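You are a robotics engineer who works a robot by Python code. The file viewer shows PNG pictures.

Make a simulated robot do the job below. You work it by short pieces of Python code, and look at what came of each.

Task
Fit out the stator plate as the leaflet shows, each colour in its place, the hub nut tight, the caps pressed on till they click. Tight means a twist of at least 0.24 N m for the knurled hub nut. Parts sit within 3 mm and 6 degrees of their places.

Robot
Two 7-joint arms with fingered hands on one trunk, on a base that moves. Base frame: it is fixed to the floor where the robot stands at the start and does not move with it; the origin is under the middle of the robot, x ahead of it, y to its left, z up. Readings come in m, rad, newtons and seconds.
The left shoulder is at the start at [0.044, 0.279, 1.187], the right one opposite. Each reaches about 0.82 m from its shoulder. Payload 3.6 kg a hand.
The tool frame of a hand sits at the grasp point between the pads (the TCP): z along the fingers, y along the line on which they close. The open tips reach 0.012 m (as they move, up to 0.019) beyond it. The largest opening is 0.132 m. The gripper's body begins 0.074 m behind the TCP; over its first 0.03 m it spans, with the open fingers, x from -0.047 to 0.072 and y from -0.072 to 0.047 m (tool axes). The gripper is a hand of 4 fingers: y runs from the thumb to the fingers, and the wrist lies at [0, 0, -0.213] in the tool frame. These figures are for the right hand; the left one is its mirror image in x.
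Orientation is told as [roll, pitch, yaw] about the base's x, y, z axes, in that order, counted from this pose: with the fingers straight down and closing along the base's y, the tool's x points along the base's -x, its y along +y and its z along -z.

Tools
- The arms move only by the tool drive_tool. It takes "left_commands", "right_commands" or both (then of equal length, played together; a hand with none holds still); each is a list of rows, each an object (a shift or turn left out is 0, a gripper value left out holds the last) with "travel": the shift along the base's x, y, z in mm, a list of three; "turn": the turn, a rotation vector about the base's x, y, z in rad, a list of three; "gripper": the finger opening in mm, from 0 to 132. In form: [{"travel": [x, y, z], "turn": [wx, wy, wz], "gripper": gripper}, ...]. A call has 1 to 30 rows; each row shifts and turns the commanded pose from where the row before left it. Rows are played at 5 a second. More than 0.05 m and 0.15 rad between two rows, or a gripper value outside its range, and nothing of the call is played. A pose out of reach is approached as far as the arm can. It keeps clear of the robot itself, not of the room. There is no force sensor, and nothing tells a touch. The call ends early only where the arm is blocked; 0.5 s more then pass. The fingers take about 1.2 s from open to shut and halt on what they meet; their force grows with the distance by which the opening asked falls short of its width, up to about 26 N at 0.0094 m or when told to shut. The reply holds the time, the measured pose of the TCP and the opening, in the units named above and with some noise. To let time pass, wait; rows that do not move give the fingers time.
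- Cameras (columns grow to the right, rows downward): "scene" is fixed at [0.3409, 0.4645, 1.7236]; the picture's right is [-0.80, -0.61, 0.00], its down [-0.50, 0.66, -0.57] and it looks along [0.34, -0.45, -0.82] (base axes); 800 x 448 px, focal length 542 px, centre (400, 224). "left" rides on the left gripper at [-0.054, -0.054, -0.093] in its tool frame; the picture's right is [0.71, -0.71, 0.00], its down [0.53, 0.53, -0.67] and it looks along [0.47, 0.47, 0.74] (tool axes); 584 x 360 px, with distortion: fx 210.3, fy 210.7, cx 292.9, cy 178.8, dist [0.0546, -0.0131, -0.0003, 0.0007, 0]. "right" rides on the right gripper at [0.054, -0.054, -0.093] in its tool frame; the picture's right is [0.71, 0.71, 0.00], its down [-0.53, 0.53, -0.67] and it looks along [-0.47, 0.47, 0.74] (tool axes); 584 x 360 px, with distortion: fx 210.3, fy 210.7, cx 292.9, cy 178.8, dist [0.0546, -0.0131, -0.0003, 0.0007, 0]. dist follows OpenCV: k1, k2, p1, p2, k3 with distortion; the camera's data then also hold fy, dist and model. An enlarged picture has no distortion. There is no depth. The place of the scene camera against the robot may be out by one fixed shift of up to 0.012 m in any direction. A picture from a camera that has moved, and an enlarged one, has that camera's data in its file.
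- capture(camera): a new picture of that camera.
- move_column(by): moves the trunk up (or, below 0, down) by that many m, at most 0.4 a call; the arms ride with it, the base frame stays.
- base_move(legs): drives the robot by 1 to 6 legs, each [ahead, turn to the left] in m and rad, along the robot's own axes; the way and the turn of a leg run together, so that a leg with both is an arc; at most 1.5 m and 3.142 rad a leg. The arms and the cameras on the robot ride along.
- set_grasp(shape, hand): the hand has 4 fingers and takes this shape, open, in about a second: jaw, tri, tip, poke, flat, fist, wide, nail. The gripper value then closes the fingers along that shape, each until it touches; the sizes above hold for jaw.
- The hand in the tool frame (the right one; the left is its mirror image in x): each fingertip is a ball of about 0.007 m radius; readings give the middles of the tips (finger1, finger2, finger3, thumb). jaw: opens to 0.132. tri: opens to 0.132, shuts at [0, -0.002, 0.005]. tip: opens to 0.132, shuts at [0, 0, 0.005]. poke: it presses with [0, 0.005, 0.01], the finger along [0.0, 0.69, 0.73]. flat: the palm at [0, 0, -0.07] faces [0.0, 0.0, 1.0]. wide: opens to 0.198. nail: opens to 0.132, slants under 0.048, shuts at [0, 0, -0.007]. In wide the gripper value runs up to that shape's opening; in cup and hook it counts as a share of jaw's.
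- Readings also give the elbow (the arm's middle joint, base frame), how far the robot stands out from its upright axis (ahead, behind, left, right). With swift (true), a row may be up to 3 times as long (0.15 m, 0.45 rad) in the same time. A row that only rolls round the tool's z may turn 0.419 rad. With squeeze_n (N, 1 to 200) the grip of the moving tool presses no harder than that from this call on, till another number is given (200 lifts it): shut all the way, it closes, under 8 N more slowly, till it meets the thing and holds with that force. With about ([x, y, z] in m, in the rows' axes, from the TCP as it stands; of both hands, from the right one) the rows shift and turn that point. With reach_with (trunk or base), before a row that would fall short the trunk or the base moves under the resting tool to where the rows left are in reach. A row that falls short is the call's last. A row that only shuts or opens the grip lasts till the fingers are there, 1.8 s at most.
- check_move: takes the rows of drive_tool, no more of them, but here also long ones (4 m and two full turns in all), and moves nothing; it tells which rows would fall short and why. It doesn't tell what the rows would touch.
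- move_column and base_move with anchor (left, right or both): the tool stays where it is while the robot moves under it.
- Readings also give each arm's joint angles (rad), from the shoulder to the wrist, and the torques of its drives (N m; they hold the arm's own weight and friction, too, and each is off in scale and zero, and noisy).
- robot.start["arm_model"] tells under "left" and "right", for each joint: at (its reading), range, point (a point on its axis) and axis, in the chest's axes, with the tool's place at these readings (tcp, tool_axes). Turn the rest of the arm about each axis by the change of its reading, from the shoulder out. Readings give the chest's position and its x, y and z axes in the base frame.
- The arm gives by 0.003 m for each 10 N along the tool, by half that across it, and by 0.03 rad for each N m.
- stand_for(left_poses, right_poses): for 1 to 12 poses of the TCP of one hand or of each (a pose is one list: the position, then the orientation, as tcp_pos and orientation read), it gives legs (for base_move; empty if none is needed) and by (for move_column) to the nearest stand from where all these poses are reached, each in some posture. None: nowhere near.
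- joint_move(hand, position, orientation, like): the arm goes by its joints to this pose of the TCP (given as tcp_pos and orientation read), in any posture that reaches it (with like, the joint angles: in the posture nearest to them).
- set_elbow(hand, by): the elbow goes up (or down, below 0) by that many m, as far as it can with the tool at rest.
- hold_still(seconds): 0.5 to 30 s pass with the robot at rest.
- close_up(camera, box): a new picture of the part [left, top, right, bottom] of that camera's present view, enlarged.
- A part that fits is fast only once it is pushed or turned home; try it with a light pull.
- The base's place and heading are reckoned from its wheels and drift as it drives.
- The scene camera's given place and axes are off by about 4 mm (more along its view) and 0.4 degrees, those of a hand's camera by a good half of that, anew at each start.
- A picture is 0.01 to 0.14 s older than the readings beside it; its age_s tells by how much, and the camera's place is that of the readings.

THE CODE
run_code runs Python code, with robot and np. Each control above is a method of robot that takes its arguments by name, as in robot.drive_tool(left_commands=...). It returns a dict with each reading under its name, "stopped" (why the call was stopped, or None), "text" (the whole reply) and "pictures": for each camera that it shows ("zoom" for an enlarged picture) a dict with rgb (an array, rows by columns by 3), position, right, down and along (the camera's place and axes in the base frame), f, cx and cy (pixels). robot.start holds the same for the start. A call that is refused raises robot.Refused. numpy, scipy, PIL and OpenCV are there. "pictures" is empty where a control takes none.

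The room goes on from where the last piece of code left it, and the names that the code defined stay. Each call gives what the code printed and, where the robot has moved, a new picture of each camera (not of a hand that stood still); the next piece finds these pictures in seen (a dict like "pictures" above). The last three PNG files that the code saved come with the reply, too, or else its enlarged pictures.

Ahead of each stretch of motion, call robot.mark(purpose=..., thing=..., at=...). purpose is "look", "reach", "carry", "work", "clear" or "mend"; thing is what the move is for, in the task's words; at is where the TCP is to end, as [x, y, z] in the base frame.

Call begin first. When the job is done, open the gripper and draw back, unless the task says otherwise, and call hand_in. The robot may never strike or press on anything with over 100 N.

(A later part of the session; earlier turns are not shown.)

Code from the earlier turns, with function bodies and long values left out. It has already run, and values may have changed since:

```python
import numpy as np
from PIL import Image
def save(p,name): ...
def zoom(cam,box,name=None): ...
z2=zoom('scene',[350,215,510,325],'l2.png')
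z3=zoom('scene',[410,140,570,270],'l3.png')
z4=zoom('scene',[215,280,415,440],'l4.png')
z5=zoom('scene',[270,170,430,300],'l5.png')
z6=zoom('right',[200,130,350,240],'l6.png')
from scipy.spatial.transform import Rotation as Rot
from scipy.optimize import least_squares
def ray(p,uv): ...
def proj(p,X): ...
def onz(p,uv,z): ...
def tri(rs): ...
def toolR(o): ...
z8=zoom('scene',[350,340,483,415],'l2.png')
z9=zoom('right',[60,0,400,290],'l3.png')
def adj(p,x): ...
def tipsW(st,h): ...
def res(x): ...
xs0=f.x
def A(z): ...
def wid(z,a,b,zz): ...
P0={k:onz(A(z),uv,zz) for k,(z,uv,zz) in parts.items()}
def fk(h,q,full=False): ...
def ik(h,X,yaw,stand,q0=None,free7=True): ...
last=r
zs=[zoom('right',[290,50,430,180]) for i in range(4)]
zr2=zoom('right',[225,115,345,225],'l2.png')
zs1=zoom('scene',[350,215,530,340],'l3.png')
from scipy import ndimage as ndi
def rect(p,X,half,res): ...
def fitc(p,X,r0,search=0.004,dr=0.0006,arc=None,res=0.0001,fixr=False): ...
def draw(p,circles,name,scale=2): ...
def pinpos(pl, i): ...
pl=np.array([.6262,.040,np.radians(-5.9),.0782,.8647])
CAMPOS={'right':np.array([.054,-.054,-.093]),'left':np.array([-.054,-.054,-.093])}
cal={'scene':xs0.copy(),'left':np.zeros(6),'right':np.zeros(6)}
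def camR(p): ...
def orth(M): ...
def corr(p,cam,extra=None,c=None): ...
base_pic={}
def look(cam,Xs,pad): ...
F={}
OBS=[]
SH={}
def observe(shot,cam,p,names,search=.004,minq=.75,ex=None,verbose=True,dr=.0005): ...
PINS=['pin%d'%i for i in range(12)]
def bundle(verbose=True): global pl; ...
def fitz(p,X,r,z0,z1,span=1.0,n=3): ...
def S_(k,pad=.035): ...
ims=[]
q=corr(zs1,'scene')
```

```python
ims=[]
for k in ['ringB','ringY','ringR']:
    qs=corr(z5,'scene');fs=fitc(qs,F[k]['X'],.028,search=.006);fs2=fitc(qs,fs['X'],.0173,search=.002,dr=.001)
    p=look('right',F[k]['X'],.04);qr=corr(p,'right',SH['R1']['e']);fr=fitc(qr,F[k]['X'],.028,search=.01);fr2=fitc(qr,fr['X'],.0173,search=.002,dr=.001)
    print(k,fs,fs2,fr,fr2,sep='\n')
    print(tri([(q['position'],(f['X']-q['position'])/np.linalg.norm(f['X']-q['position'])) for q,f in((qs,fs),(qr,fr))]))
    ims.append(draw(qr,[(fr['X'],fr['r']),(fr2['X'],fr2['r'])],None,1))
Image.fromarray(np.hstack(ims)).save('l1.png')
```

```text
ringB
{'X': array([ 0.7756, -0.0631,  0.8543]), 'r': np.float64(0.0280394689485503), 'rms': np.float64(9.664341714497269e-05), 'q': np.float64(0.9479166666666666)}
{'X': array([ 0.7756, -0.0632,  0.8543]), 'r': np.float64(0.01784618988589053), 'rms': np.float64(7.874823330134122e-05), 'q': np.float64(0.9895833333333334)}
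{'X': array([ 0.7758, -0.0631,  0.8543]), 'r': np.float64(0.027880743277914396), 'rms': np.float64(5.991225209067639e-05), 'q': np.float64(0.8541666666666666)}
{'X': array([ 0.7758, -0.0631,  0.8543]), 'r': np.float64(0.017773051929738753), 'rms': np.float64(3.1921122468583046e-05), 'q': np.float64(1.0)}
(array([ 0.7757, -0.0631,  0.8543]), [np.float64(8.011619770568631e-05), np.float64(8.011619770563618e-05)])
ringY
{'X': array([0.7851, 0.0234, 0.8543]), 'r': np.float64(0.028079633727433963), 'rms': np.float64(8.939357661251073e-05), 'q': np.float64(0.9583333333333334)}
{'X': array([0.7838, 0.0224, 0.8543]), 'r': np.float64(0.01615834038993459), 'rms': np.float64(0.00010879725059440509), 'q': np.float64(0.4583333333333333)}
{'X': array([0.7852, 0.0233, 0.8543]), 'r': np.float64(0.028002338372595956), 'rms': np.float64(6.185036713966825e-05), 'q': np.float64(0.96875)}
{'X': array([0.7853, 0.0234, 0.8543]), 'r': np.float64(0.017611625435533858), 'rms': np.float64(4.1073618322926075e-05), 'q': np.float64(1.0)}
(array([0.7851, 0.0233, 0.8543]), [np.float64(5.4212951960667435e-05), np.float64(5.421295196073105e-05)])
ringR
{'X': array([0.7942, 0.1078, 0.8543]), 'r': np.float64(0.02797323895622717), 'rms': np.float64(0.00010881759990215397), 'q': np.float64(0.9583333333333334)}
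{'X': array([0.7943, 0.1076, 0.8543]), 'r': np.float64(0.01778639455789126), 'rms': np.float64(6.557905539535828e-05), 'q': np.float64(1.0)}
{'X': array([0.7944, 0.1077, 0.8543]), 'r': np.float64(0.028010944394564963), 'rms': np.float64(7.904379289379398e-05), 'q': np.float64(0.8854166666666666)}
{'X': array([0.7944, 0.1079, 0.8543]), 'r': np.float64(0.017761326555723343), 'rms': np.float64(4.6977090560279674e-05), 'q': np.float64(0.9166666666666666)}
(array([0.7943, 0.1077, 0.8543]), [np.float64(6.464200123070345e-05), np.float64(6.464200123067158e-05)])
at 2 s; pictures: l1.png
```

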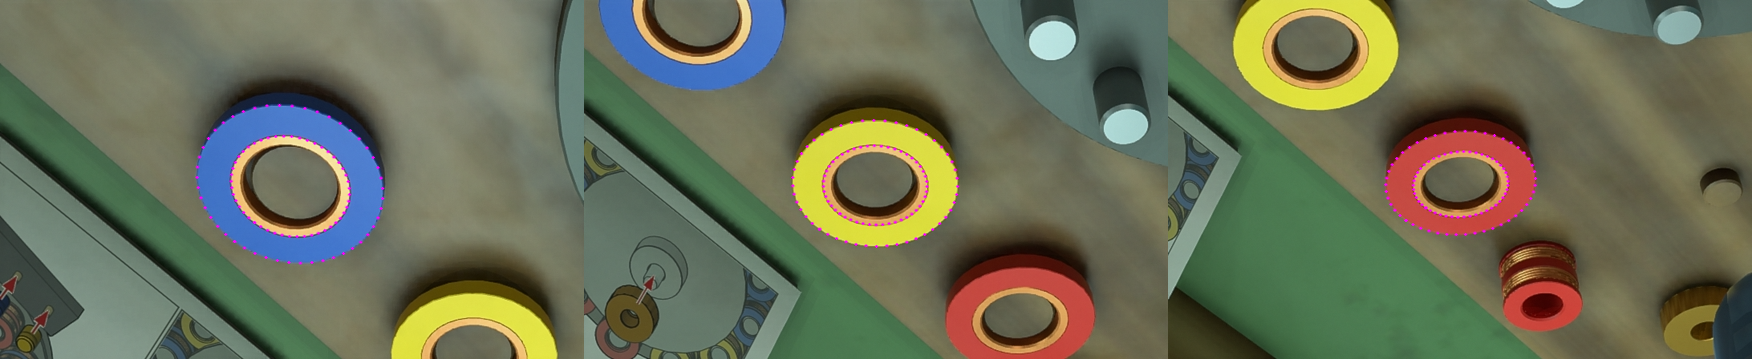

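```python
for k in ['ringY','ringR']: observe('R1','right',look('right',F[k]['X'],.04),[k],verbose=False)
bundle(False)
F['nut']['X']=onz(corr(z4,'scene'),proj(corr(z4,'scene'),F['nut']['X'])[0],.8495)
print({k:F[k]['X'].round(4).tolist() for k in F if F[k]['c']!='pin'})
lf=zoom('right',[10,15,150,125]);Image.fromarray(lf['rgb'][::-1,::-1]).save('l1.png')
cmd={h:dict(p=np.array(last[h+'_tcp_pos']),yaw=last[h+'_orientation'][2],g=132.) for h in('left','right')}
LOG=[]
def smooth_path(P,rad):
    P=[np.array(p,float) for p in P];out=[P[0]]
    for i in range(1,len(P)-1):
        a,b,c=P[i-1],P[i],P[i+1];la=np.linalg.norm(b-a);lc=np.linalg.norm(c-b)
        if la<1e-6 or lc<1e-6: continue
        r=rad[i-1] if hasattr(rad,'__len__') else rad
        ra,rc=(r if hasattr(r,'__len__') else (r,r))
        ra=min(ra,la*(1 if i==1 else .5));rc=min(rc,lc*(1 if i==len(P)-2 else .5))
        s=b+(a-b)/la*ra;e=b+(c-b)/lc*rc
        for t in np.linspace(0,1,25): out.append((1-t)**2*s+2*t*(1-t)*b+t*t*e)
    out.append(P[-1]);out=np.array(out)
    s=np.r_[0,np.cumsum(np.linalg.norm(np.diff(out,axis=0),axis=1))]
    return out,s
def plan(h,wps,yaw=None,grip=None,rad=.04,vmax=.045,acc=.014,slow0=(0,1),slow1=(0,1),yawspan=(0,1),gspan=(0,1)):
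    """rows along a rounded path; slow0/slow1=(length, m per row) at the start/end; spans as shares of the way"""
    c=cmd[h];pts,s=smooth_path([c['p']]+list(wps),rad);L=s[-1]
    dy=0 if yaw is None else yaw-c['yaw']
    u=np.linspace(0,L,600);v=np.full(600,vmax)
    v[u<=slow0[0]]=min(vmax,slow0[1]);v[u>=L-slow1[0]]=min(vmax,slow1[1])
    def sm(x,sp):
        t=np.clip((x-sp[0])/(sp[1]-sp[0]),0,1);return .6*t+.4*t*t*(3-2*t)
    yw=dy*sm(u/L,yawspan);v=np.minimum(v,.135/np.maximum(np.abs(np.gradient(yw,u)),1e-6))
    du=u[1];v[0]=min(v[0],acc/2);v[-1]=min(v[-1],acc/3)
    for i in range(1,600): v[i]=min(v[i],np.sqrt(v[i-1]**2+2*acc*du))
    for i in range(598,-1,-1): v[i]=min(v[i],np.sqrt(v[i+1]**2+2*acc*du))
    t=np.r_[0,np.cumsum(du/((v[1:]+v[:-1])/2))];n=max(1,int(np.ceil(t[-1])))
    ui=np.interp(np.linspace(0,t[-1],n+1),t,u)
    P=np.stack([np.interp(ui,s,pts[:,k]) for k in range(3)],1);Y=dy*sm(ui/L,yawspan)
    rows=[]
    for i in range(n):
        row={'travel':((P[i+1]-P[i])*1000).tolist(),'turn':[0,0,float(Y[i+1]-Y[i])]}
        if grip is not None:
            g=c['g']+(grip-c['g'])*np.clip((ui[i+1]/L-gspan[0])/(gspan[1]-gspan[0]),0,1)
            prev=[r['gripper'] for r in rows if 'gripper' in r];pg=prev[-1] if prev else c['g']
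            if abs(g-pg)>=4 and abs(g-grip)<4: g=grip
            if abs(g-pg)>=3.2 and abs(pg-grip)>1e-6: row['gripper']=float(g)
        rows.append(row)
    return rows
def run(h,rows,show=True,**kw):
    global last
    for i in range(0,len(rows),30):
        ch=rows[i:i+30];r=robot.drive_tool(**{h+'_commands':ch},**kw);last=r
        c=cmd[h]
        for w in ch:
            c['p']=c['p']+np.array(w.get('travel',[0,0,0]))/1000;c['yaw']+=w.get('turn',[0,0,0])[2];c['g']=w.get('gripper',c['g'])
        base_pic.clear();base_pic.update(r['pictures'])
        e=(np.array(r[h+'_tcp_pos'])-c['p'])*1000;o=np.array(r[h+'_orientation']);eo=o-[0,0,c['yaw']];eo[2]=(eo[2]+np.pi)%(2*np.pi)-np.pi
        LOG.append((h,r['time_s'],c['p'].copy(),e,eo))
        if show or r['stopped']: print(h,'t',r['time_s'],'n',len(ch),'tcp',r[h+'_tcp_pos'],'err',e.round(1),'ori',eo.round(3),'yaw',round(c['yaw'],2),'open',r[h+'_opening'],'STOP %s'%r['stopped'] if r['stopped'] else '')
        if r['stopped']: print(r['text']);raise RuntimeError('stopped')
    return r
def tips(h): return np.array(last[h+'_fingertips'])*1000
def chk(h,rows):
    t=robot.check_move(**{h+'_commands':rows[:30]})['text'];print(t.split('\n')[0] if t.startswith('every row') else t);return t.startswith('every row')
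X=F['ringB']['X']
rows=plan('right',[[X[0],X[1],.975],[X[0],X[1],.895]],grip=78,rad=.06)
for w in rows: print(np.round(w['travel'],1),w.get('gripper'))
chk('right',rows)
```

```text
{'ringB': [0.7756, -0.063, 0.8544], 'ringY': [0.785, 0.0233, 0.8544], 'ringR': [0.7942, 0.1077, 0.8544], 'R1': [0.8136, 0.1793, 0.8611], 'R2': [0.5875, 0.297, 0.8611], 'R3': [0.5206, 0.2362, 0.8611], 'R4': [0.4803, -0.1663, 0.8611], 'Y1': [0.7155, 0.3082, 0.8611], 'Y2': [0.6467, 0.3342, 0.8611], 'Y3': [0.6039, -0.0929, 0.8611], 'Y4': [0.6032, -0.2665, 0.8611], 'B1': [0.7971, 0.3261, 0.8611], 'B2': [0.5961, 0.2393, 0.8611], 'B3': [0.563, -0.1487, 0.8611], 'B4': [0.5685, -0.2077, 0.8611], 'rotor': [0.7098, -0.1962, 0.8528], 'nut': [0.7825, 0.2499, 0.8495], 'capY': [0.6856, 0.1886, 0.8562], 'capR': [0.6006, 0.34, 0.8562], 'capB': [0.5256, -0.0922, 0.8562], 'screw': [0.6252, 0.0405, 0.8973], 'hub': [0.6252, 0.0405, 0.8714], 'termR': [0.5057, 0.0196, 0.8613], 'termB': [0.5095, 0.0535, 0.8613], 'termY': [0.5133, 0.0874, 0.8613]}
[ 9.2  3.1 -7.5] None
[ 18.1   6.1 -14.6] 124.49632264235656
[ 26.9   9.1 -21.7] 117.1065494883735
[ 31.   10.4 -25. ] 108.58530532469736
[ 29.6  10.  -26.8] 100.06406116102121
[ 20.2   6.8 -34.8] 91.56938958146213
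[  6.9   2.3 -32.7] 84.62001995389515
[  0.5   0.2 -21.8] 78.0
[  0.    0.  -10.1] None
every row is in reach
at 2 s; pictures: scene, l1.png
```

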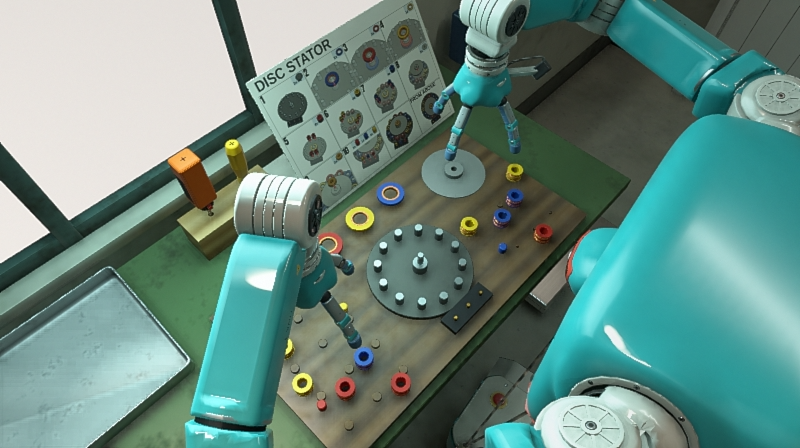

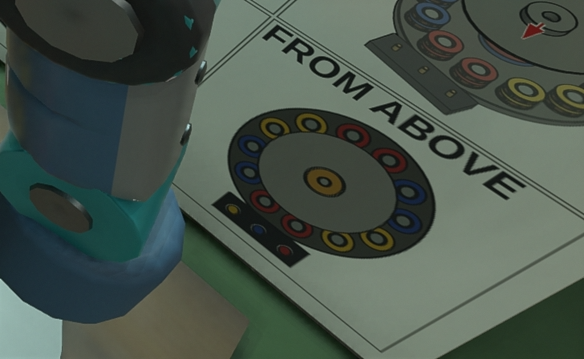

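```python
robot.mark(purpose='reach',thing='blue ring',at=[float(X[0]),float(X[1]),.863])
r=run('right',rows);print(tips('right'))
ims=[]
for names,pad in [(['ringB'],.035),(['ringY'],.035),(['ringR'],.035)]:
    p=look('right',[F[k]['X'] for k in names],pad)
    if p is not None:
        q,o=observe('R2','right',p,names,minq=.6);ims.append(draw(q,o,None,1))
p=look('right',[F[k]['X'] for k in PINS],.01);q,o=observe('R2','right',p,PINS+['screw']);ims.append(draw(q,o,None,1))
Image.fromarray(np.vstack([np.hstack(ims[:2]),np.hstack(ims[-2:])])).save('l1.png')
```

```text
right t 5.1 n 9 tcp [0.7762, -0.0642, 0.8969] err [ 0.6 -1.2  1.9] ori [0.    0.001 0.   ] yaw 0.0 open 0.0775 
[[ 44.3  -0.3   5.3]
 [  1.   44.2   4.5]
 [-44.9  -0.4   4.9]
 [  0.  -46.5   7. ]]
R2 ringB [-0.53  0.32] 27.9 0.04 0.59 REJ
R2 ringY [-0.32  0.45] 28.11 0.03 0.64 
R2 ringR [0.29 0.84] 28.21 0.04 0.29 REJ
R2 pin0 [-1.3   1.19] 6.33 0.16 0.49 REJ
R2 pin1 [ 0.2  -1.91] 7.23 0.16 0.57 REJ
R2 pin2 [ 0.58 -2.49] 6.69 0.19 0.54 REJ
R2 pin10 [-0.58  0.72] 6.94 0.1 0.85 
R2 pin11 [ 1.31 -2.04] 7.72 0.13 0.29 REJ
at 5 s; pictures: scene, right, l1.png
```

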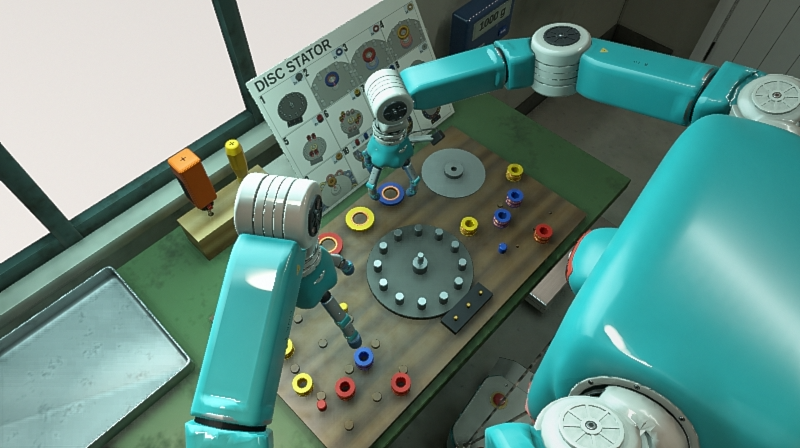

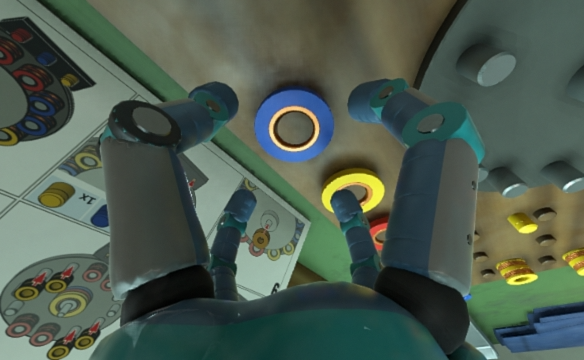

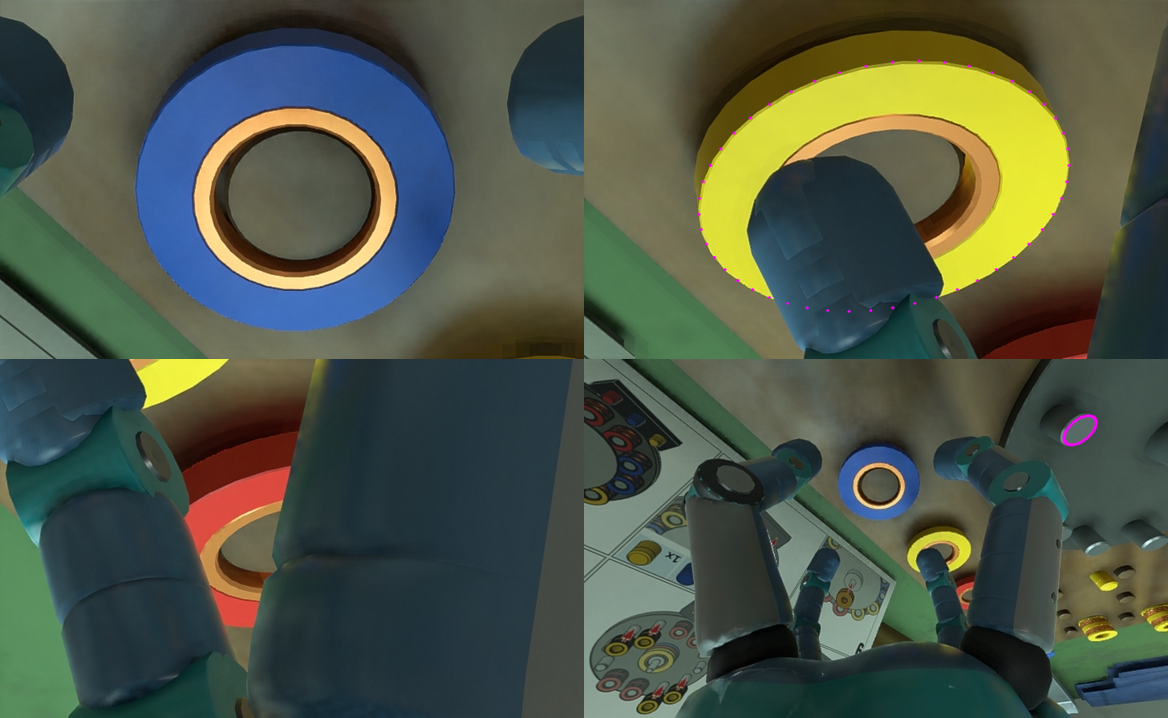

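```python
import inspect
_src='''
def fitc(p,X,r0,search=0.004,dr=0.0006,arc=None,res=0.0001,fixr=False):
    X=np.array(X,float)
    im,ok,n=rect(p,X,r0+search+dr+0.0015,res)
    pxm=np.linalg.norm(X-p['position'])/p['f']
    sg=max(1.5,0.6*pxm/res)
    im=np.sqrt(np.clip(im,0,255)+10)
    gx=ndi.gaussian_filter(im,(sg,sg,0),order=(0,1,0))*ok[...,None];gy=ndi.gaussian_filter(im,(sg,sg,0),order=(1,0,0))*ok[...,None]
    th=np.linspace(0,2*np.pi,96,endpoint=False) if arc is None else np.linspace(arc[0],arc[1],72)
    c,s=np.cos(th),np.sin(th)
    m=int(search/res);stp=max(1,int(round(sg)));d=np.arange(-m,m+1,stp)
    DX,DY=np.meshgrid(d,d);best=(-1,)
    for r in np.arange(r0-dr,r0+dr+1e-9,res*stp)/res if dr>0 else [r0/res]:
        xi=np.rint(n+DX[...,None]+r*c).astype(int);yi=np.rint(n+DY[...,None]+r*s).astype(int)
        GX=gx[yi,xi];GY=gy[yi,xi]
        gr=np.linalg.norm(GX*c[:,None]+GY*s[:,None],axis=-1);gt=np.linalg.norm(-GX*s[:,None]+GY*c[:,None],axis=-1)
        sc=np.sqrt(np.maximum(gr-1.5*gt,0)).mean(-1)
        k=np.unravel_index(sc.argmax(),sc.shape)
        if sc[k]>best[0]: best=(sc[k],DX[k],DY[k],r)
    x=np.array(best[1:],float);w=max(4,1.6*sg)
    for it in range(2):
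        o=np.linspace(-w,w,25);rr=x[2]+o
        xs=n+x[0]+rr[None]*c[:,None];ys=n+x[1]+rr[None]*s[:,None]
        g=np.sqrt(sum((ndi.map_coordinates(gx[...,k],[ys,xs],order=1)*c[:,None]+ndi.map_coordinates(gy[...,k],[ys,xs],order=1)*s[:,None])**2 for k in range(3)))
        k=g.argmax(1);gm=g.max(1);v=(k>0)&(k<24)&(gm>0.1*np.percentile(gm,75))&(gm>1e-3)
        if v.sum()<10: return None
        i=np.arange(len(th))[v];k=k[v]
        de=0.5*(g[i,k-1]-g[i,k+1])/(g[i,k-1]-2*g[i,k]+g[i,k+1]-1e-12)
        re=rr[k]+de*(o[1]-o[0]);ex=x[0]+re*c[v];ey=x[1]+re*s[v]
        fr=lambda y:np.r_[np.hypot(ex-y[0],ey-y[1])-y[2],(y[2]-r0/res)*(30 if fixr else 0)]
        f=least_squares(fr,x,loss='cauchy',f_scale=max(0.3*sg,0.003*r0/res));x=f.x
    e=np.abs(f.fun[:-1]);inl=e<max(0.8*sg,0.007*r0/res)
    return dict(X=X+[x[0]*res,x[1]*res,0],r=x[2]*res,rms=np.sqrt(np.mean(e[inl]**2))*res if inl.any() else 9,q=inl.sum()/len(th))
'''
exec(_src)
ims=[]
for k in ['ringB','pin10','pin0','capY','Y1']:
    p=look('right',F[k]['X'],F[k]['r']+.006);q,o=observe('R2','right',p,[k],minq=.7,search=.003);ims.append(draw(q,o,None,1))
bundle()
print(SH['R2']['e']*1000,F['ringB']['X'])
q=corr(look('right',F['ringB']['X'],.03),'right',SH['R2']['e'])
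for r0,dz in [(.0178,0),(.015,0),(.0143,-.0007),(.0135,-.007),(.0135,-.005),(.0143,-.007)]:
    print(r0,fitc(q,F['ringB']['X']+[0,0,dz],r0,search=.001,dr=.0006))
Image.fromarray(np.vstack([np.hstack(ims[:2]),np.hstack([ims[2],q['rgb']])])).save('l1.png')
```

```text
R2 ringB [-0.44  0.28] 27.93 0.08 0.93 
R2 pin10 [-0.65  0.59] 6.85 0.04 0.85 
R2 pin0 [-0.44  0.99] 6.86 0.02 0.46 REJ
R2 capY [-0.74  2.46] 6.08 0.04 0.93 
R2 Y1 [0.05 3.01] 16.14 0.08 0.61 REJ
rms 0.26 worst [('S', 'R2', np.float64(0.7)), ('R1', 'pin6', np.float64(0.6)), ('S', 'capR', np.float64(0.6)), ('R0', 'pin5', np.float64(0.6)), ('S', 'ringB', np.float64(0.5))]
scene [ 5.03 -0.02  4.53 -1.78 -3.12  2.94] [2.2 2.3 2.4 1.1 1.  2.3]
left [ 0.56  0.26 -1.05 -0.24  1.02 -1.07] [1.6 1.6 1.5 3.4 3.4 2.8]
right [ 0.66 -0.47  1.15 -6.3  -1.49  0.39] [1.6 1.6 1.5 1.2 1.9 2. ]
plate [ 0.625   0.0407 -0.1118  0.0782  0.8707] -6.406390216053584 [1.57 1.56 2.32 0.22 1.63]
{'cap': np.float64(0.8569), 'coil': np.float64(0.8615), 'hub': np.float64(0.8717), 'nut': np.float64(0.8495), 'ring': np.float64(0.8547), 'rotor': np.float64(0.8531), 'screw': np.float64(0.8977), 'term': np.float64(0.8617)}
[ 0.107  -0.054  -0.0064 -0.6546 -0.78    0.4037] [ 0.7753 -0.0627  0.8547]
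0.0178 {'X': array([ 0.7752, -0.0628,  0.8547]), 'r': np.float64(0.017780811032779547), 'rms': np.float64(2.889393259792988e-05), 'q': np.float64(1.0)}
0.015 {'X': array([ 0.7752, -0.0628,  0.8547]), 'r': np.float64(0.01508242081081615), 'rms': np.float64(2.1732755734515506e-05), 'q': np.float64(0.9270833333333334)}
0.0143 {'X': array([ 0.7755, -0.0625,  0.854 ]), 'r': np.float64(0.015161862034481948), 'rms': np.float64(2.2368522599168767e-05), 'q': np.float64(0.9270833333333334)}
0.0135 {'X': array([ 0.7761, -0.0612,  0.8477]), 'r': np.float64(0.013650896215193643), 'rms': np.float64(6.140960330785834e-05), 'q': np.float64(0.3125)}
0.0135 {'X': array([ 0.7754, -0.0617,  0.8497]), 'r': np.float64(0.013514973954417378), 'rms': np.float64(5.005775875429754e-05), 'q': np.float64(0.4895833333333333)}
0.0143 {'X': array([ 0.7761, -0.0612,  0.8477]), 'r': np.float64(0.013650896209056988), 'rms': np.float64(6.140960398041122e-05), 'q': np.float64(0.3125)}
at 5 s; pictures: l1.png
```

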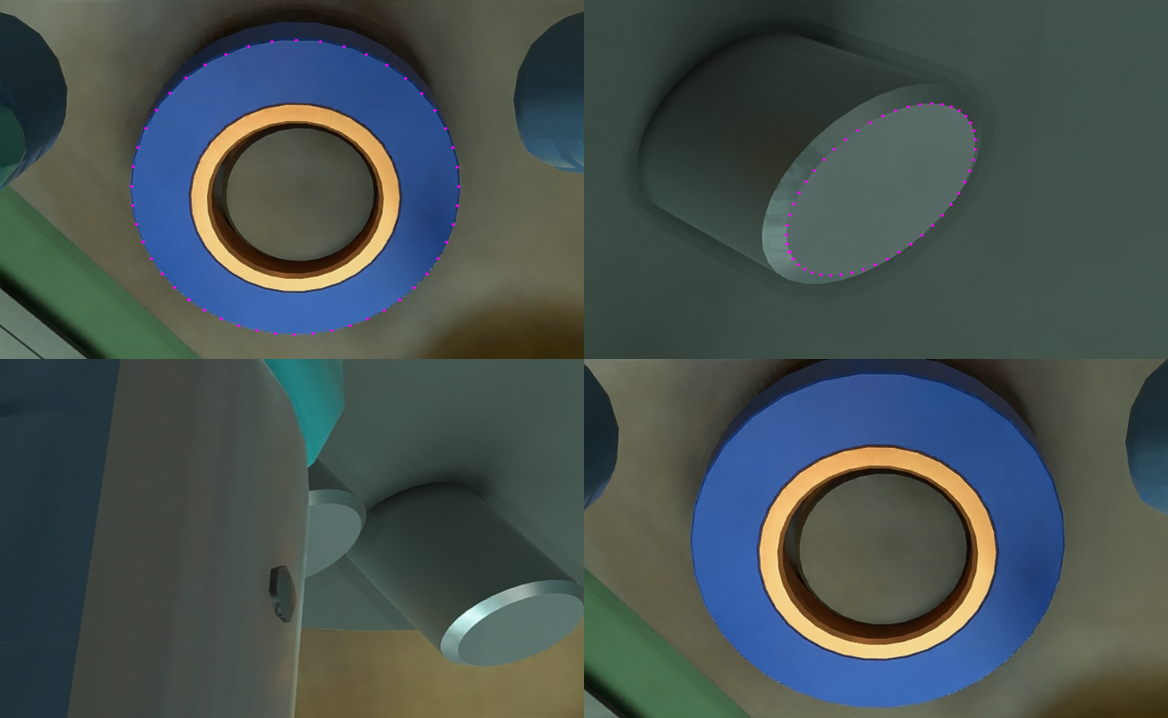

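```python
def cam_tool(h):
    s=1 if h=='right' else -1
    al=np.array([-s*.054,.054,.0848]);al=np.array([-s*.4725,.4725,.744]);al/=np.linalg.norm(al)
    rt=np.array([.7071,s*.7071,0]);dn=np.cross(al,rt)
    return np.stack([rt,dn,al],1)
def tcp_from_pic(h,p=None):
    p=base_pic[h] if p is None else p
    Rt=orth(camR(p))@cam_tool(h).T
    return np.array(p['position'])-Rt@CAMPOS[h],Rt
print(tcp_from_pic('right'),last['right_tcp_pos'])
for h in('left','right'): print(tcp_from_pic(h,robot.start['pictures'][h])[0],robot.start[h+'_tcp_pos'])
def actual(h): return (tcp_from_pic(h)[0]+np.array(last[h+'_tcp_pos']))/2
X=F['ringB']['X'];goal=np.array([X[0],X[1],X[2]+.0025])
d=goal-actual('right');print(d)
rows=plan('right',[cmd['right']['p']+d],vmax=.015,acc=.008)
r=run('right',rows+[{'gripper':0}],squeeze_n=10);print(tips('right'))
p=look('right',F['ringB']['X'],.045);save(p,'l1.png')
```

```text
(array([ 0.7763, -0.0634,  0.8967]), array([[-1.    , -0.0041, -0.0019],
       [-0.0041,  1.    ,  0.002 ],
       [ 0.0019,  0.002 , -1.    ]])) [0.7762, -0.0642, 0.8969]
[0.3984 0.2891 1.0884] [0.4, 0.2881, 1.0874]
[ 0.4035 -0.1128  1.0898] [0.4035, -0.1129, 1.0898]
[-0.001   0.0011 -0.0396]
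right t 7.7 n 5 tcp [0.7746, -0.0635, 0.8553] err [-0.1 -1.5 -0.1] ori [0.    0.001 0.   ] yaw 0.0 open 0.0489 
[[ 30.5  -0.2   5.7]
 [  0.2  33.6   4.7]
 [-32.6  -0.1   5.2]
 [  0.3 -31.4   5.4]]
at 8 s; pictures: scene, right, l1.png
```

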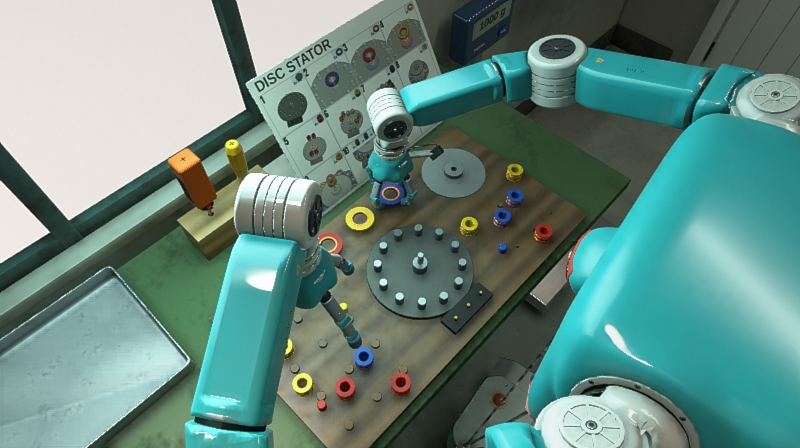

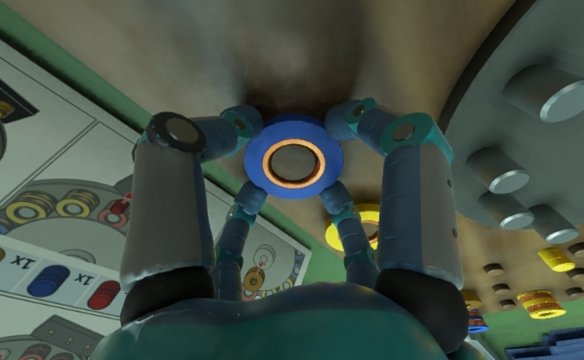

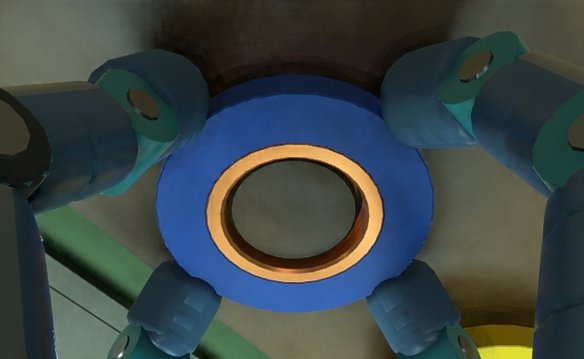

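```python
def edges(p,X,r,w=.0008,nth=120,N=None,pol=None):
    """edge rays near a circle (centre X, radius r, normal N)"""
    N=np.array([0,0,1.]) if N is None else N
    a=np.cross([0,1,0],N);a/=np.linalg.norm(a);b=np.cross(N,a)
    th=np.linspace(0,2*np.pi,nth,endpoint=False);D=np.outer(np.cos(th),a)+np.outer(np.sin(th),b)
    o=np.linspace(-w,w,41);W=X+(r+o)[None,:,None]*D[:,None,:]
    uv=proj(p,W.reshape(-1,3))-.5;im=ndi.gaussian_filter(np.sqrt(p['rgb'].astype(float)+10),(.7,.7,0))
    V=np.stack([ndi.map_coordinates(im[...,k],[uv[:,1],uv[:,0]],order=3,mode='nearest') for k in range(3)],1).reshape(nth,41,3)
    g=np.linalg.norm(np.gradient(V,axis=1),axis=2);k=g.argmax(1);gm=g.max(1)
    H,Wd=p['rgb'].shape[:2];u=uv.reshape(nth,41,2)[:,20]
    v=(k>1)&(k<39)&(gm>.15*np.percentile(gm,75))&(u[:,0]>3)&(u[:,0]<Wd-4)&(u[:,1]>3)&(u[:,1]<H-4)
    i=np.arange(nth)[v];k=k[v];de=.5*(g[i,k-1]-g[i,k+1])/(g[i,k-1]-2*g[i,k]+g[i,k+1]-1e-12)
    E=X+(r+o[k]+de*(o[1]-o[0]))[:,None]*D[v]-p['position']
    return E/np.linalg.norm(E,axis=1)[:,None]
def pose5(p,X,circles,search=.003,tilt=True,fixz=False):
    """pose of a round part from its circles [(radius, height under the top)], X near the top's centre"""
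    f=fitc(p,np.array(X)-[0,0,circles[0][1]],circles[0][0],search=search,dr=max(.0003,.03*circles[0][0]))
    o=np.array(p['position']);Xc=o+(f['X']-o)*(1 if fixz else circles[0][0]/f['r'])+[0,0,circles[0][1]]
    x=np.r_[Xc*1000,0,0];z0=x[2]
    def NN(x): n=np.array([x[3]/100,x[4]/100,1]);return n/np.linalg.norm(n)
    for w in(.0008,.0005,.0004):
        Es=[edges(p,x[:3]/1000-NN(x)*dz,r,w=w,N=NN(x)) for r,dz in circles]
        def rs(x):
            n=NN(x);out=[]
            for E,(r,dz) in zip(Es,circles):
                c=x[:3]/1000-n*dz;t=((c-o)@n)/(E@n);out.append((np.linalg.norm(o+E*t[:,None]-c,axis=1)-r)*1000)
            return np.r_[np.concatenate(out),x[3:]*(.01 if tilt else 30),(x[2]-z0)*(30 if fixz else 0)]
        s=least_squares(rs,x,loss='cauchy',f_scale=.07);x=s.x
    e=np.abs(s.fun[:-3])
    return dict(X=x[:3]/1000,N=NN(x),tilt=np.degrees(x[3:]/100).round(2),q=round((e<.15).sum()/120/len(circles),2))
RING=[(.01778,0),(.02795,0),(.01508,0)]
q=corr(p,'right');f=pose5(q,F['ringB']['X'],RING);print(f)
T,Rt=tcp_from_pic('right',p);print('in tool',Rt.T@(f['X']-T)*1000,T)
sp=look('scene',F['ringB']['X'],.04);save(sp,'l2.png');print(pose5(corr(sp,'scene'),F['ringB']['X'],RING,fixz=True))
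```

```text
{'X': array([ 0.774 , -0.0633,  0.8552]), 'N': array([0.0053, 0.0069, 1.    ]), 'tilt': array([0.31, 0.4 ]), 'q': np.float64(0.89)}
in tool [0.9736 0.368  1.923 ] [ 0.775  -0.0636  0.8571]
{'X': array([ 0.7743, -0.0624,  0.8547]), 'N': array([ 0.0008, -0.0069,  1.    ]), 'tilt': array([ 0.05, -0.39]), 'q': np.float64(0.72)}
at 8 s; pictures: l2.png
```

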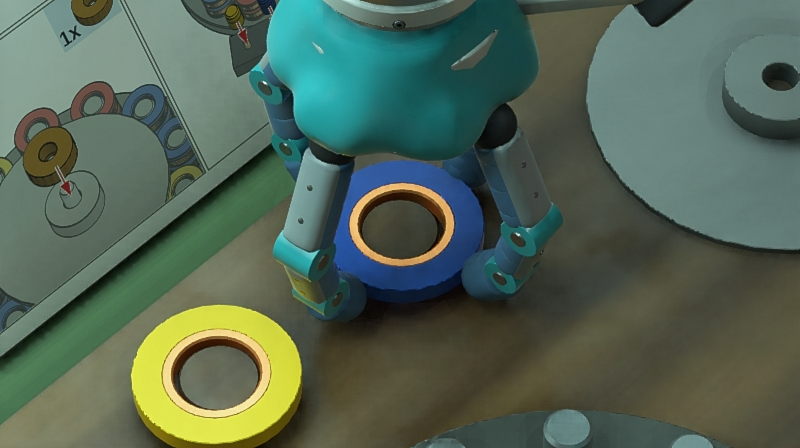

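```python
H=F['hub']['X'];off=f['X']-T
c0=cmd['right']['p'].copy();bias=c0-actual('right')
tg=np.array([H[0],H[1],H[2]+.007+.008])-off+bias
print(bias,tg)
rows=plan('right',[[c0[0],c0[1],.928],[tg[0],tg[1],.928],tg],rad=[(.045,.05),(.04,.02)],slow0=(.01,.007),slow1=(.02,.012))
chk('right',rows)
robot.mark(purpose='carry',thing='blue ring',at=[float(H[0]),float(H[1]),.861])
r=run('right',rows);print(tips('right'))
NS=[0]
def locate(h,names=None,minq=.7,verbose=False,search=.003,extra=[]):
    NS[0]+=1;s='%s%d'%(h[0],NS[0]);SH[s]=dict(cam=h,e=np.zeros(6));ims=[]
    p0=corr(base_pic[h],h);Hh,W=p0['rgb'].shape[:2]
    for k in (PINS+['screw'] if names is None else names)+extra:
        u=proj(p0,F[k]['X'])[0]
        if not(3<u[0]<W-3 and 3<u[1]<295) or (F[k]['X']-p0['position'])@p0['along']<.03: continue
        p=look(h,F[k]['X'],F[k]['r']+.005)
        if p is None: continue
        q,o=observe(s,h,p,[k],minq=minq,verbose=verbose,search=search)
    ob=[o for o in OBS if o['s']==s]
    solve_shot(s)
    return s
def solve_shot(s):
    ob=[o for o in OBS if o['s']==s];h=SH[s]['cam']
    if not ob: print('no features');return
    def rs(e):
        out=[]
        for o in ob:
            q=corr(dict(position=o['pos'],right=o['R'][:,0],down=o['R'][:,1],along=o['R'][:,2]),h,e)
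            v=camR(q).T@(F[o['k']]['X']-q['position']);n=np.linalg.norm(v)
            out.append((v/n-o['d'])*n/.0001)
        return np.r_[np.concatenate(out),e/([.0008]*3+[.002]*3)]
    f=least_squares(rs,np.zeros(6),x_scale=1e-3,loss='soft_l1',f_scale=2);SH[s]['e']=f.x
    print(s,'e',(f.x*1000).round(2),{o['k']:round(float(np.linalg.norm(f.fun[3*i:3*i+3]))/10,2) for i,o in enumerate(ob)})
def held(h,s,X,circles,pad,name='l1.png',**kw):
    p=look(h,X,pad);q=corr(p,h,SH[s]['e'] if s else None);f=pose5(q,X,circles,**kw)
    draw(q,[(f['X']-[0,0,dz],r) for r,dz in circles],name,1)
    T,Rt=tcp_from_pic(h,p);q0=corr(p,h)
    Xu=q0['position']+camR(q0)@camR(q).T@(f['X']-q['position'])
    f['tool']=Rt.T@(Xu-T)
    print('held',f['X'],'tilt',f['tilt'],'q',f['q'],'in tool',(f['tool']*1000).round(2));return f
s=locate('right',verbose=True)
f=held('right',s,actual('right')+off,RING,.035);print('to hub',(F['hub']['X']-f['X'])*1000)
```

```text
[-0.0001  0.0016 -0.0008] [0.6258 0.0419 0.8879]
every row is in reach
right t 10.4 n 11 tcp [0.6252, 0.0409, 0.8891] err [-0.6 -1.   1.2] ori [0.    0.001 0.002] yaw 0.0 open 0.0491 
[[ 30.5  -0.2   5.7]
 [  0.2  33.    5.1]
 [-32.6  -0.1   5.2]
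 [  0.  -30.4   4.7]]
Traceback (most recent call last):
  File "code25", line 42, in <module>
    s=locate('right',verbose=True)
  File "code25", line 13, in locate
    p0=corr(base_pic[h],h);Hh,W=p0['rgb'].shape[:2]
            ~~~~~~~~^^^
KeyError: 'right'
at 10 s; pictures: scene, right
```

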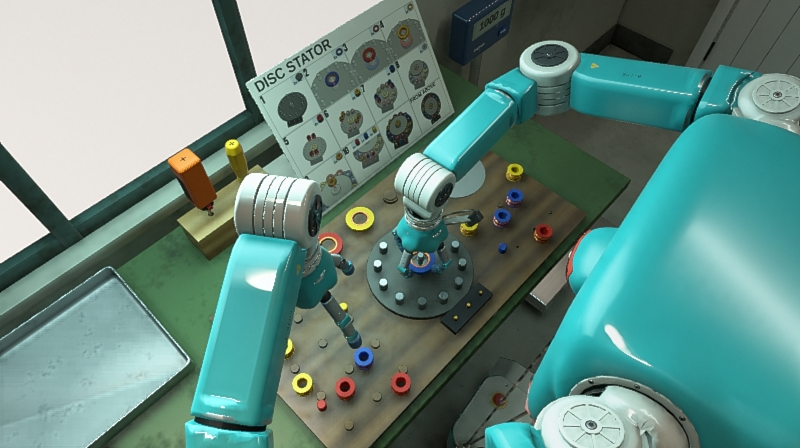

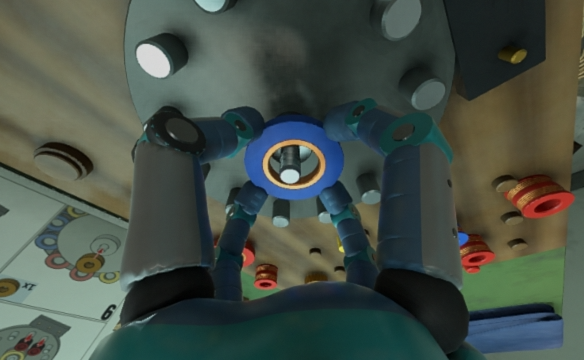

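```python
class BP(dict):
    def __missing__(s,k):
        s[k]=robot.capture(camera=k)['pictures'][k];return s[k]
base_pic=BP()
s=locate('right',verbose=True,extra=['termR','R3'])
f=held('right',s,actual('right')+off,RING,.035);print('to hub',(F['hub']['X']-f['X'])*1000)
bundle();solve_shot(s)
f=held('right',s,actual('right')+off,RING,.035);print('to hub',(F['hub']['X']-f['X'])*1000)
```

```text
r2 pin0 [-0.51 -1.49] 7.61 0.05 0.39 REJ
r2 pin1 [ 0.91 -0.39] 6.82 0.02 0.94 
r2 pin2 [ 0.89 -0.37] 6.82 0.04 0.73 
r2 pin3 [ 0.81 -0.4 ] 6.81 0.03 0.67 REJ
r2 pin4 [2.81 1.05] 6.42 0.06 0.28 REJ
r2 pin5 [ 0.76 -0.45] 6.8 0.03 0.76 
r2 pin6 [ 0.76 -0.47] 6.79 0.02 0.8 
r2 pin9 [ 0.74 -0.52] 6.81 0.02 1.0 
r2 pin10 [1.19 0.21] 6.71 0.06 0.25 REJ
r2 pin11 [-0.03  2.86] 6.73 0.06 0.29 REJ
r2 screw [ 0.84 -0.41] 4.97 0.04 1.0 
r2 R3 [ 0.66 -0.6 ] 16.1 0.05 0.74 
r2 e [-0.69  0.49 -0.08  0.2   0.62 -0.16] {'pin1': 0.04, 'pin2': 0.06, 'pin5': 0.04, 'pin6': 0.03, 'pin9': 0.08, 'screw': 0.03, 'R3': 0.09}
held [0.6245 0.0434 0.8877] tilt [0.4  0.31] q 0.88 in tool [1.   0.58 1.41]
to hub [  0.456   -2.6979 -16.0112]
rms 0.32 worst [('S', 'R3', np.float64(0.8)), ('S', 'R2', np.float64(0.6)), ('R0', 'pin5', np.float64(0.6)), ('S', 'capR', np.float64(0.6)), ('r2', 'R3', np.float64(0.6))]
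scene [ 5.21 -0.93  3.88 -1.37 -3.48  2.87] [2.1 2.1 2.2 1.  1.  2.1]
left [ 0.65  0.03 -1.17  0.03  1.03 -0.88] [1.6 1.5 1.5 3.3 3.3 2.8]
right [ 0.94 -0.32  1.16 -5.88 -1.8   0.58] [1.6 1.5 1.5 0.9 1.6 1.8]
plate [ 0.6251  0.0406 -0.1124  0.0781  0.871 ] -6.43811928788569 [1.56 1.55 2.12 0.18 1.55]
{'cap': np.float64(0.8571), 'coil': np.float64(0.8617), 'hub': np.float64(0.872), 'nut': np.float64(0.8495), 'ring': np.float64(0.855), 'rotor': np.float64(0.8532), 'screw': np.float64(0.898), 'term': np.float64(0.862)}
r2 e [-0.36  0.23  0.01  0.11  0.48  0.06] {'pin1': 0.0, 'pin2': 0.02, 'pin5': 0.01, 'pin6': 0.01, 'pin9': 0.02, 'screw': 0.01, 'R3': 0.02}
held [0.6247 0.0433 0.8879] tilt [0.42 0.34] q 0.87 in tool [1.12 0.8  1.35]
to hub [  0.3947  -2.7532 -15.9055]
at 10 s; pictures: l1.png
```

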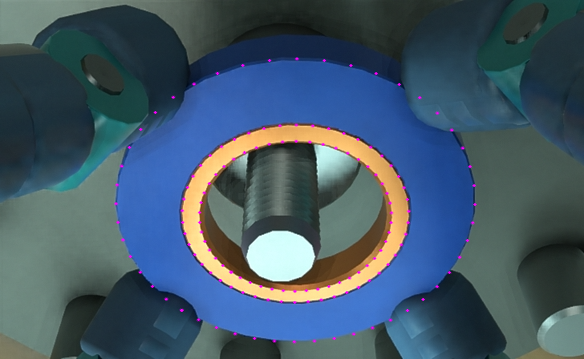

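```python
for k in PINS:F[k]['r']=.0068
d=F['hub']['X']-f['X'];c0=cmd['right']['p'].copy()
ZPL=pl[4]-.021
dz=(ZPL+.007+.004)-f['X'][2];print(dz)
rows=plan('right',[c0+[d[0],d[1],-.004],c0+[d[0],d[1],dz]],rad=.002,vmax=.007,acc=.004)
r=run('right',rows);print(tips('right'))
s=locate('right');f=held('right',s,f['X']+[d[0],d[1],dz],RING,.035);print('to hub',(F['hub']['X']-f['X'])*1000)
```

```text
-0.026916203290970553
right t 11.9 n 5 tcp [0.6273, 0.0385, 0.8626] err [ 1.1 -0.6  1.6] ori [0.    0.001 0.002] yaw 0.0 open 0.0488 
[[ 30.5  -0.2   5.7]
 [  0.2  33.    5.1]
 [-32.6  -0.1   5.2]
 [  0.  -30.4   4.7]]
r3 e [ 1.98  0.46 -0.39  0.07 -0.12  0.16] {'pin1': 0.01, 'pin5': 0.02, 'pin6': 0.01, 'pin9': 0.02, 'screw': 0.02}
held [0.6254 0.0401 0.8612] tilt [0.6  0.54] q 0.53 in tool [1.21 0.84 1.41]
to hub [-0.2464  0.5011 10.7675]
at 12 s; pictures: scene, right, l1.png
```

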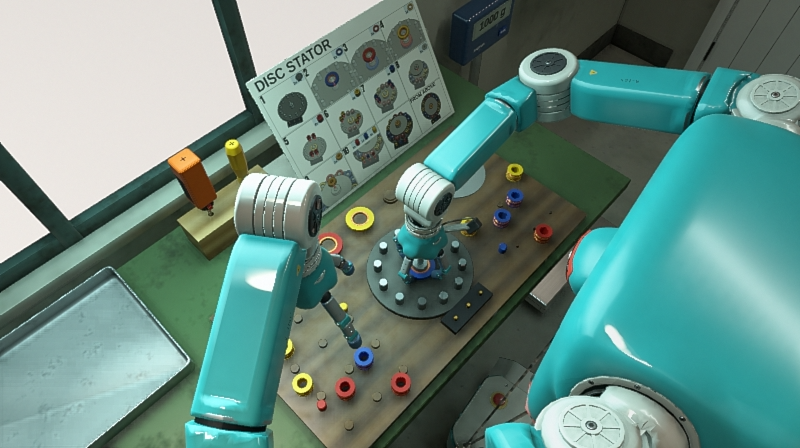

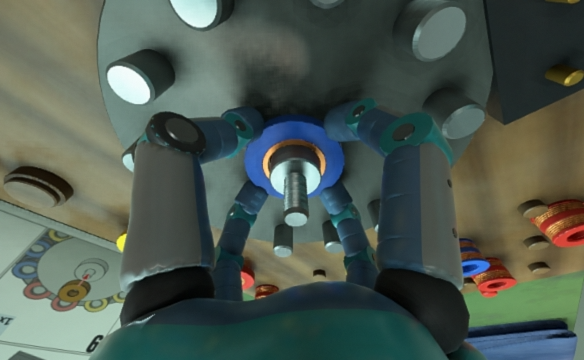

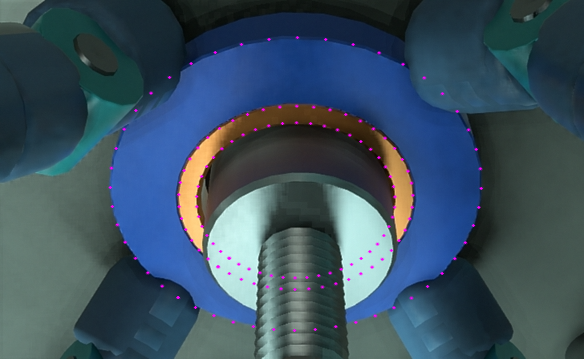

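```python
VIS=[]
def vis_tcp(h,s):
    o=[o for o in OBS if o['s']==s][0]
    p=dict(position=o['pos'],right=o['R'][:,0],down=o['R'][:,1],along=o['R'][:,2])
    T,Rt=tcp_from_pic(h,p);e=SH[s]['e'];Re=Rot.from_rotvec(e[3:]).as_matrix()
    return o['pos']+e[:3]+Re@(T-o['pos']),Re@Rt
print('r2',(vis_tcp('right','r2')[0]-c0)*1000,'r3',(vis_tcp('right','r3')[0]-cmd['right']['p'])*1000)
c0=cmd['right']['p'].copy();X=F['R4']['X']
cmd['right']['g']=68
rows=plan('right',[[c0[0],c0[1],.935],[X[0],X[1],.935],[X[0],X[1],.90]],yaw=np.radians(53.6),grip=48,rad=[(.03,.05),(.06,.03)],slow0=(.012,.012),yawspan=(.25,.95),gspan=(.45,.9))
rows=[{'gripper':68}]+rows
if chk('right',rows):
    robot.mark(purpose='clear',thing='blue ring',at=[float(X[0]),float(X[1]),.90])
    r=run('right',rows);print(tips('right'),r['right_joint angles'])
    p=look('scene',F['hub']['X'],.04);q=corr(p,'scene');Xr=F['hub']['X'].copy();Xr[2]=ZPL+.007
    ff=fitc(q,Xr,.028,search=.003);print((ff['X']-Xr)*1000,ff);draw(q,[(Xr,.028)],'l1.png',1)
```

```text
r2 [0.0248 0.6424 1.3696] r3 [0.3673 0.1008 1.6753]
every row is in reach
right t 16.0 n 14 tcp [0.4792, -0.1672, 0.9018] err [-1.4 -1.5  1.8] ori [0.001 0.004 0.005] yaw 0.94 open 0.0486 
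[[ 30.5  -0.2   5.7]
 [  0.1  30.9   5.4]
 [-30.5  -0.6   5.4]
 [  0.3 -30.9   5. ]] [1.124, 0.878, -1.272, 2.505, 1.279, -1.607, -0.681]
[ 0.1891 -0.4909  0.    ] {'X': array([0.6253, 0.0401, 0.857 ]), 'r': np.float64(0.027872835344251338), 'rms': np.float64(9.09121035670568e-05), 'q': np.float64(0.8229166666666666)}
at 16 s; pictures: scene, right, l1.png
```

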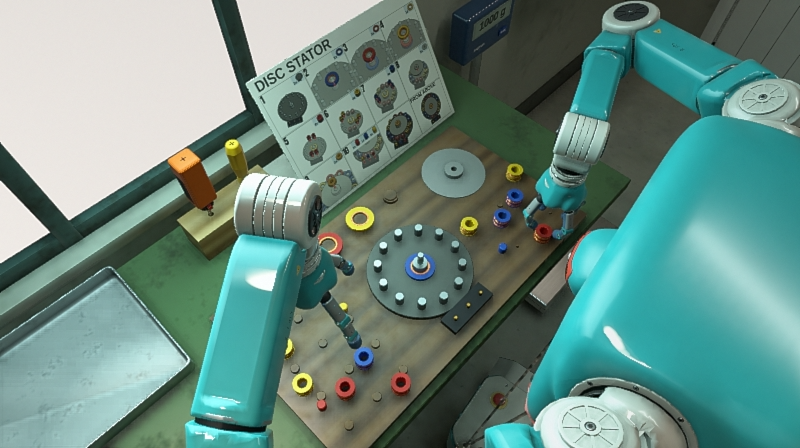

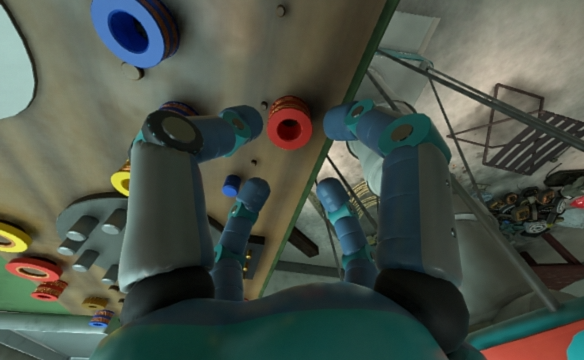

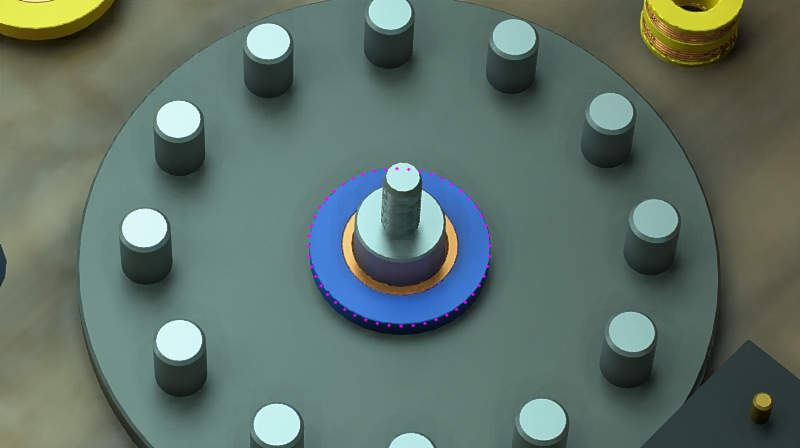

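```python
s=locate('right',names=['R4','B4','capB','ringR','pin7','pin6','pin8','pin9','pin10','pin11','R1','termR'],verbose=True);bundle()
print((vis_tcp('right',s)[0]-cmd['right']['p'])*1000)
X=F['ringR']['X']
rows=plan('left',[[X[0],X[1],.965],[X[0],X[1],.90]],yaw=-np.pi/2,grip=76,rad=.06,yawspan=(0,.88))
if chk('left',rows):
    robot.mark(purpose='reach',thing='red ring',at=[float(X[0]),float(X[1]),.857])
    r=run('left',rows);print(tips('left'),r['left_joint angles'])
    s=locate('left',names=['ringR','R1','capY','nut','Y1','B1','B2']+PINS,verbose=True,search=.004);bundle()
    print((vis_tcp('left',s)[0]-cmd['left']['p'])*1000)
    f=held('left',s,F['ringR']['X'],RING,.035)
```

```text
r4 R4 [ 1.2  -2.05] 15.9 0.06 0.74 
r4 B4 [ 1.65 -2.47] 15.88 0.04 0.7 REJ
r4 capB [ 1.39 -1.79] 6.04 0.03 0.74 
r4 ringR [ 4.27 -0.05] 28.17 0.08 0.21 REJ
r4 pin7 [2.31 3.03] 6.54 0.05 0.33 REJ
r4 pin6 [ 1.6  -0.55] 7.27 0.05 0.29 REJ
r4 pin8 [1.42 2.73] 6.28 0.07 0.33 REJ
r4 pin9 [ 2.79 -1.24] 6.87 0.04 0.92 
r4 pin10 [ 3.2  -0.98] 6.9 0.04 0.9 
r4 pin11 [ 3.5  -0.77] 6.87 0.05 0.95 
r4 termR [ 1.8 -0.9] 2.21 0.04 0.86 
r4 e [-0.73  2.52 -0.56 -0.72  1.79  2.78] {'R4': 0.07, 'capB': 0.18, 'pin9': 0.1, 'pin10': 0.04, 'pin11': 0.02, 'termR': 0.02}
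rms 0.36 worst [('S', 'capB', np.float64(1.5)), ('S', 'R3', np.float64(0.9)), ('r4', 'pin9', np.float64(0.8)), ('r4', 'pin10', np.float64(0.7)), ('r2', 'R3', np.float64(0.7))]
scene [ 6.01 -1.72  4.12 -1.25 -3.3   5.1 ] [1.8 1.7 2.  1.  0.9 1.9]
left [ 0.19 -0.24 -1.6   0.73  1.49 -2.68] [1.4 1.4 1.3 3.2 3.3 2.6]
right [-0.75  0.88  2.38 -5.78  0.31 -1.19] [0.8 1.1 1.2 0.7 1.4 1.5]
plate [ 0.6267  0.0405 -0.11    0.0781  0.8711] -6.304402527166175 [0.85 0.84 1.88 0.15 1.5 ]
{'cap': np.float64(0.8572), 'coil': np.float64(0.8618), 'hub': np.float64(0.8721), 'nut': np.float64(0.8495), 'ring': np.float64(0.855), 'rotor': np.float64(0.8533), 'screw': np.float64(0.8981), 'term': np.float64(0.8621)}
[-0.9279 -0.988   1.8548]
every row is in reach
left t 20.1 n 15 tcp [0.7949, 0.1091, 0.902] err [-0.4  1.2  2. ] ori [-0.001  0.003 -0.001] yaw -1.57 open 0.0766 
[[-44.6   0.    5.5]
 [  0.2  44.6   5.1]
 [ 45.3  -0.2   5. ]
 [ -0.4 -45.2   4.9]] [1.388, 0.426, -1.22, 1.023, -1.717, 1.508, -2.3]
l5 ringR [1.67 0.9 ] 27.92 0.08 0.9 
l5 R1 [1.58 1.16] 16.05 0.04 0.59 REJ
l5 capY [0.58 1.48] 6.06 0.03 0.68 REJ
l5 nut [-1.38 -4.1 ] 18.55 0.06 0.28 REJ
l5 Y1 [0.69 2.74] 16.31 0.06 0.6 REJ
l5 B1 [ 3.57 -3.53] 16.27 0.06 0.28 REJ
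l5 e [-1.21 -0.53 -0.61 -0.65  1.08  0.15] {'ringR': 0.02}
rms 0.36 worst [('S', 'capB', np.float64(1.5)), ('S', 'R3', np.float64(0.9)), ('r4', 'pin10', np.float64(0.7)), ('r4', 'pin9', np.float64(0.7)), ('r2', 'R3', np.float64(0.7))]
scene [ 7.13 -1.82  3.85 -1.29 -3.35  4.27] [1.4 1.4 1.9 1.  0.9 1.7]
left [ 0.12 -1.13 -2.21  0.44  0.64 -2.48] [1.  1.2 1.2 3.1 3.2 2.5]
right [-1.2   1.21  2.47 -5.76 -0.23 -0.58] [0.6 1.  1.2 0.7 1.3 1.4]
plate [ 0.6274  0.0403 -0.1109  0.078   0.8713] -6.352652484665593 [0.61 0.59 1.69 0.13 1.48]
{'cap': np.float64(0.8574), 'coil': np.float64(0.8621), 'hub': np.float64(0.8723), 'nut': np.float64(0.8495), 'ring': np.float64(0.8553), 'rotor': np.float64(0.8536), 'screw': np.float64(0.8983), 'term': np.float64(0.8623)}
[0.92   0.9256 1.9542]
held [0.7958 0.1075 0.8554] tilt [0.43 0.17] q 0.86 in tool [-1.39 -0.34 46.58]
at 20 s; pictures: scene, left, l1.png
```

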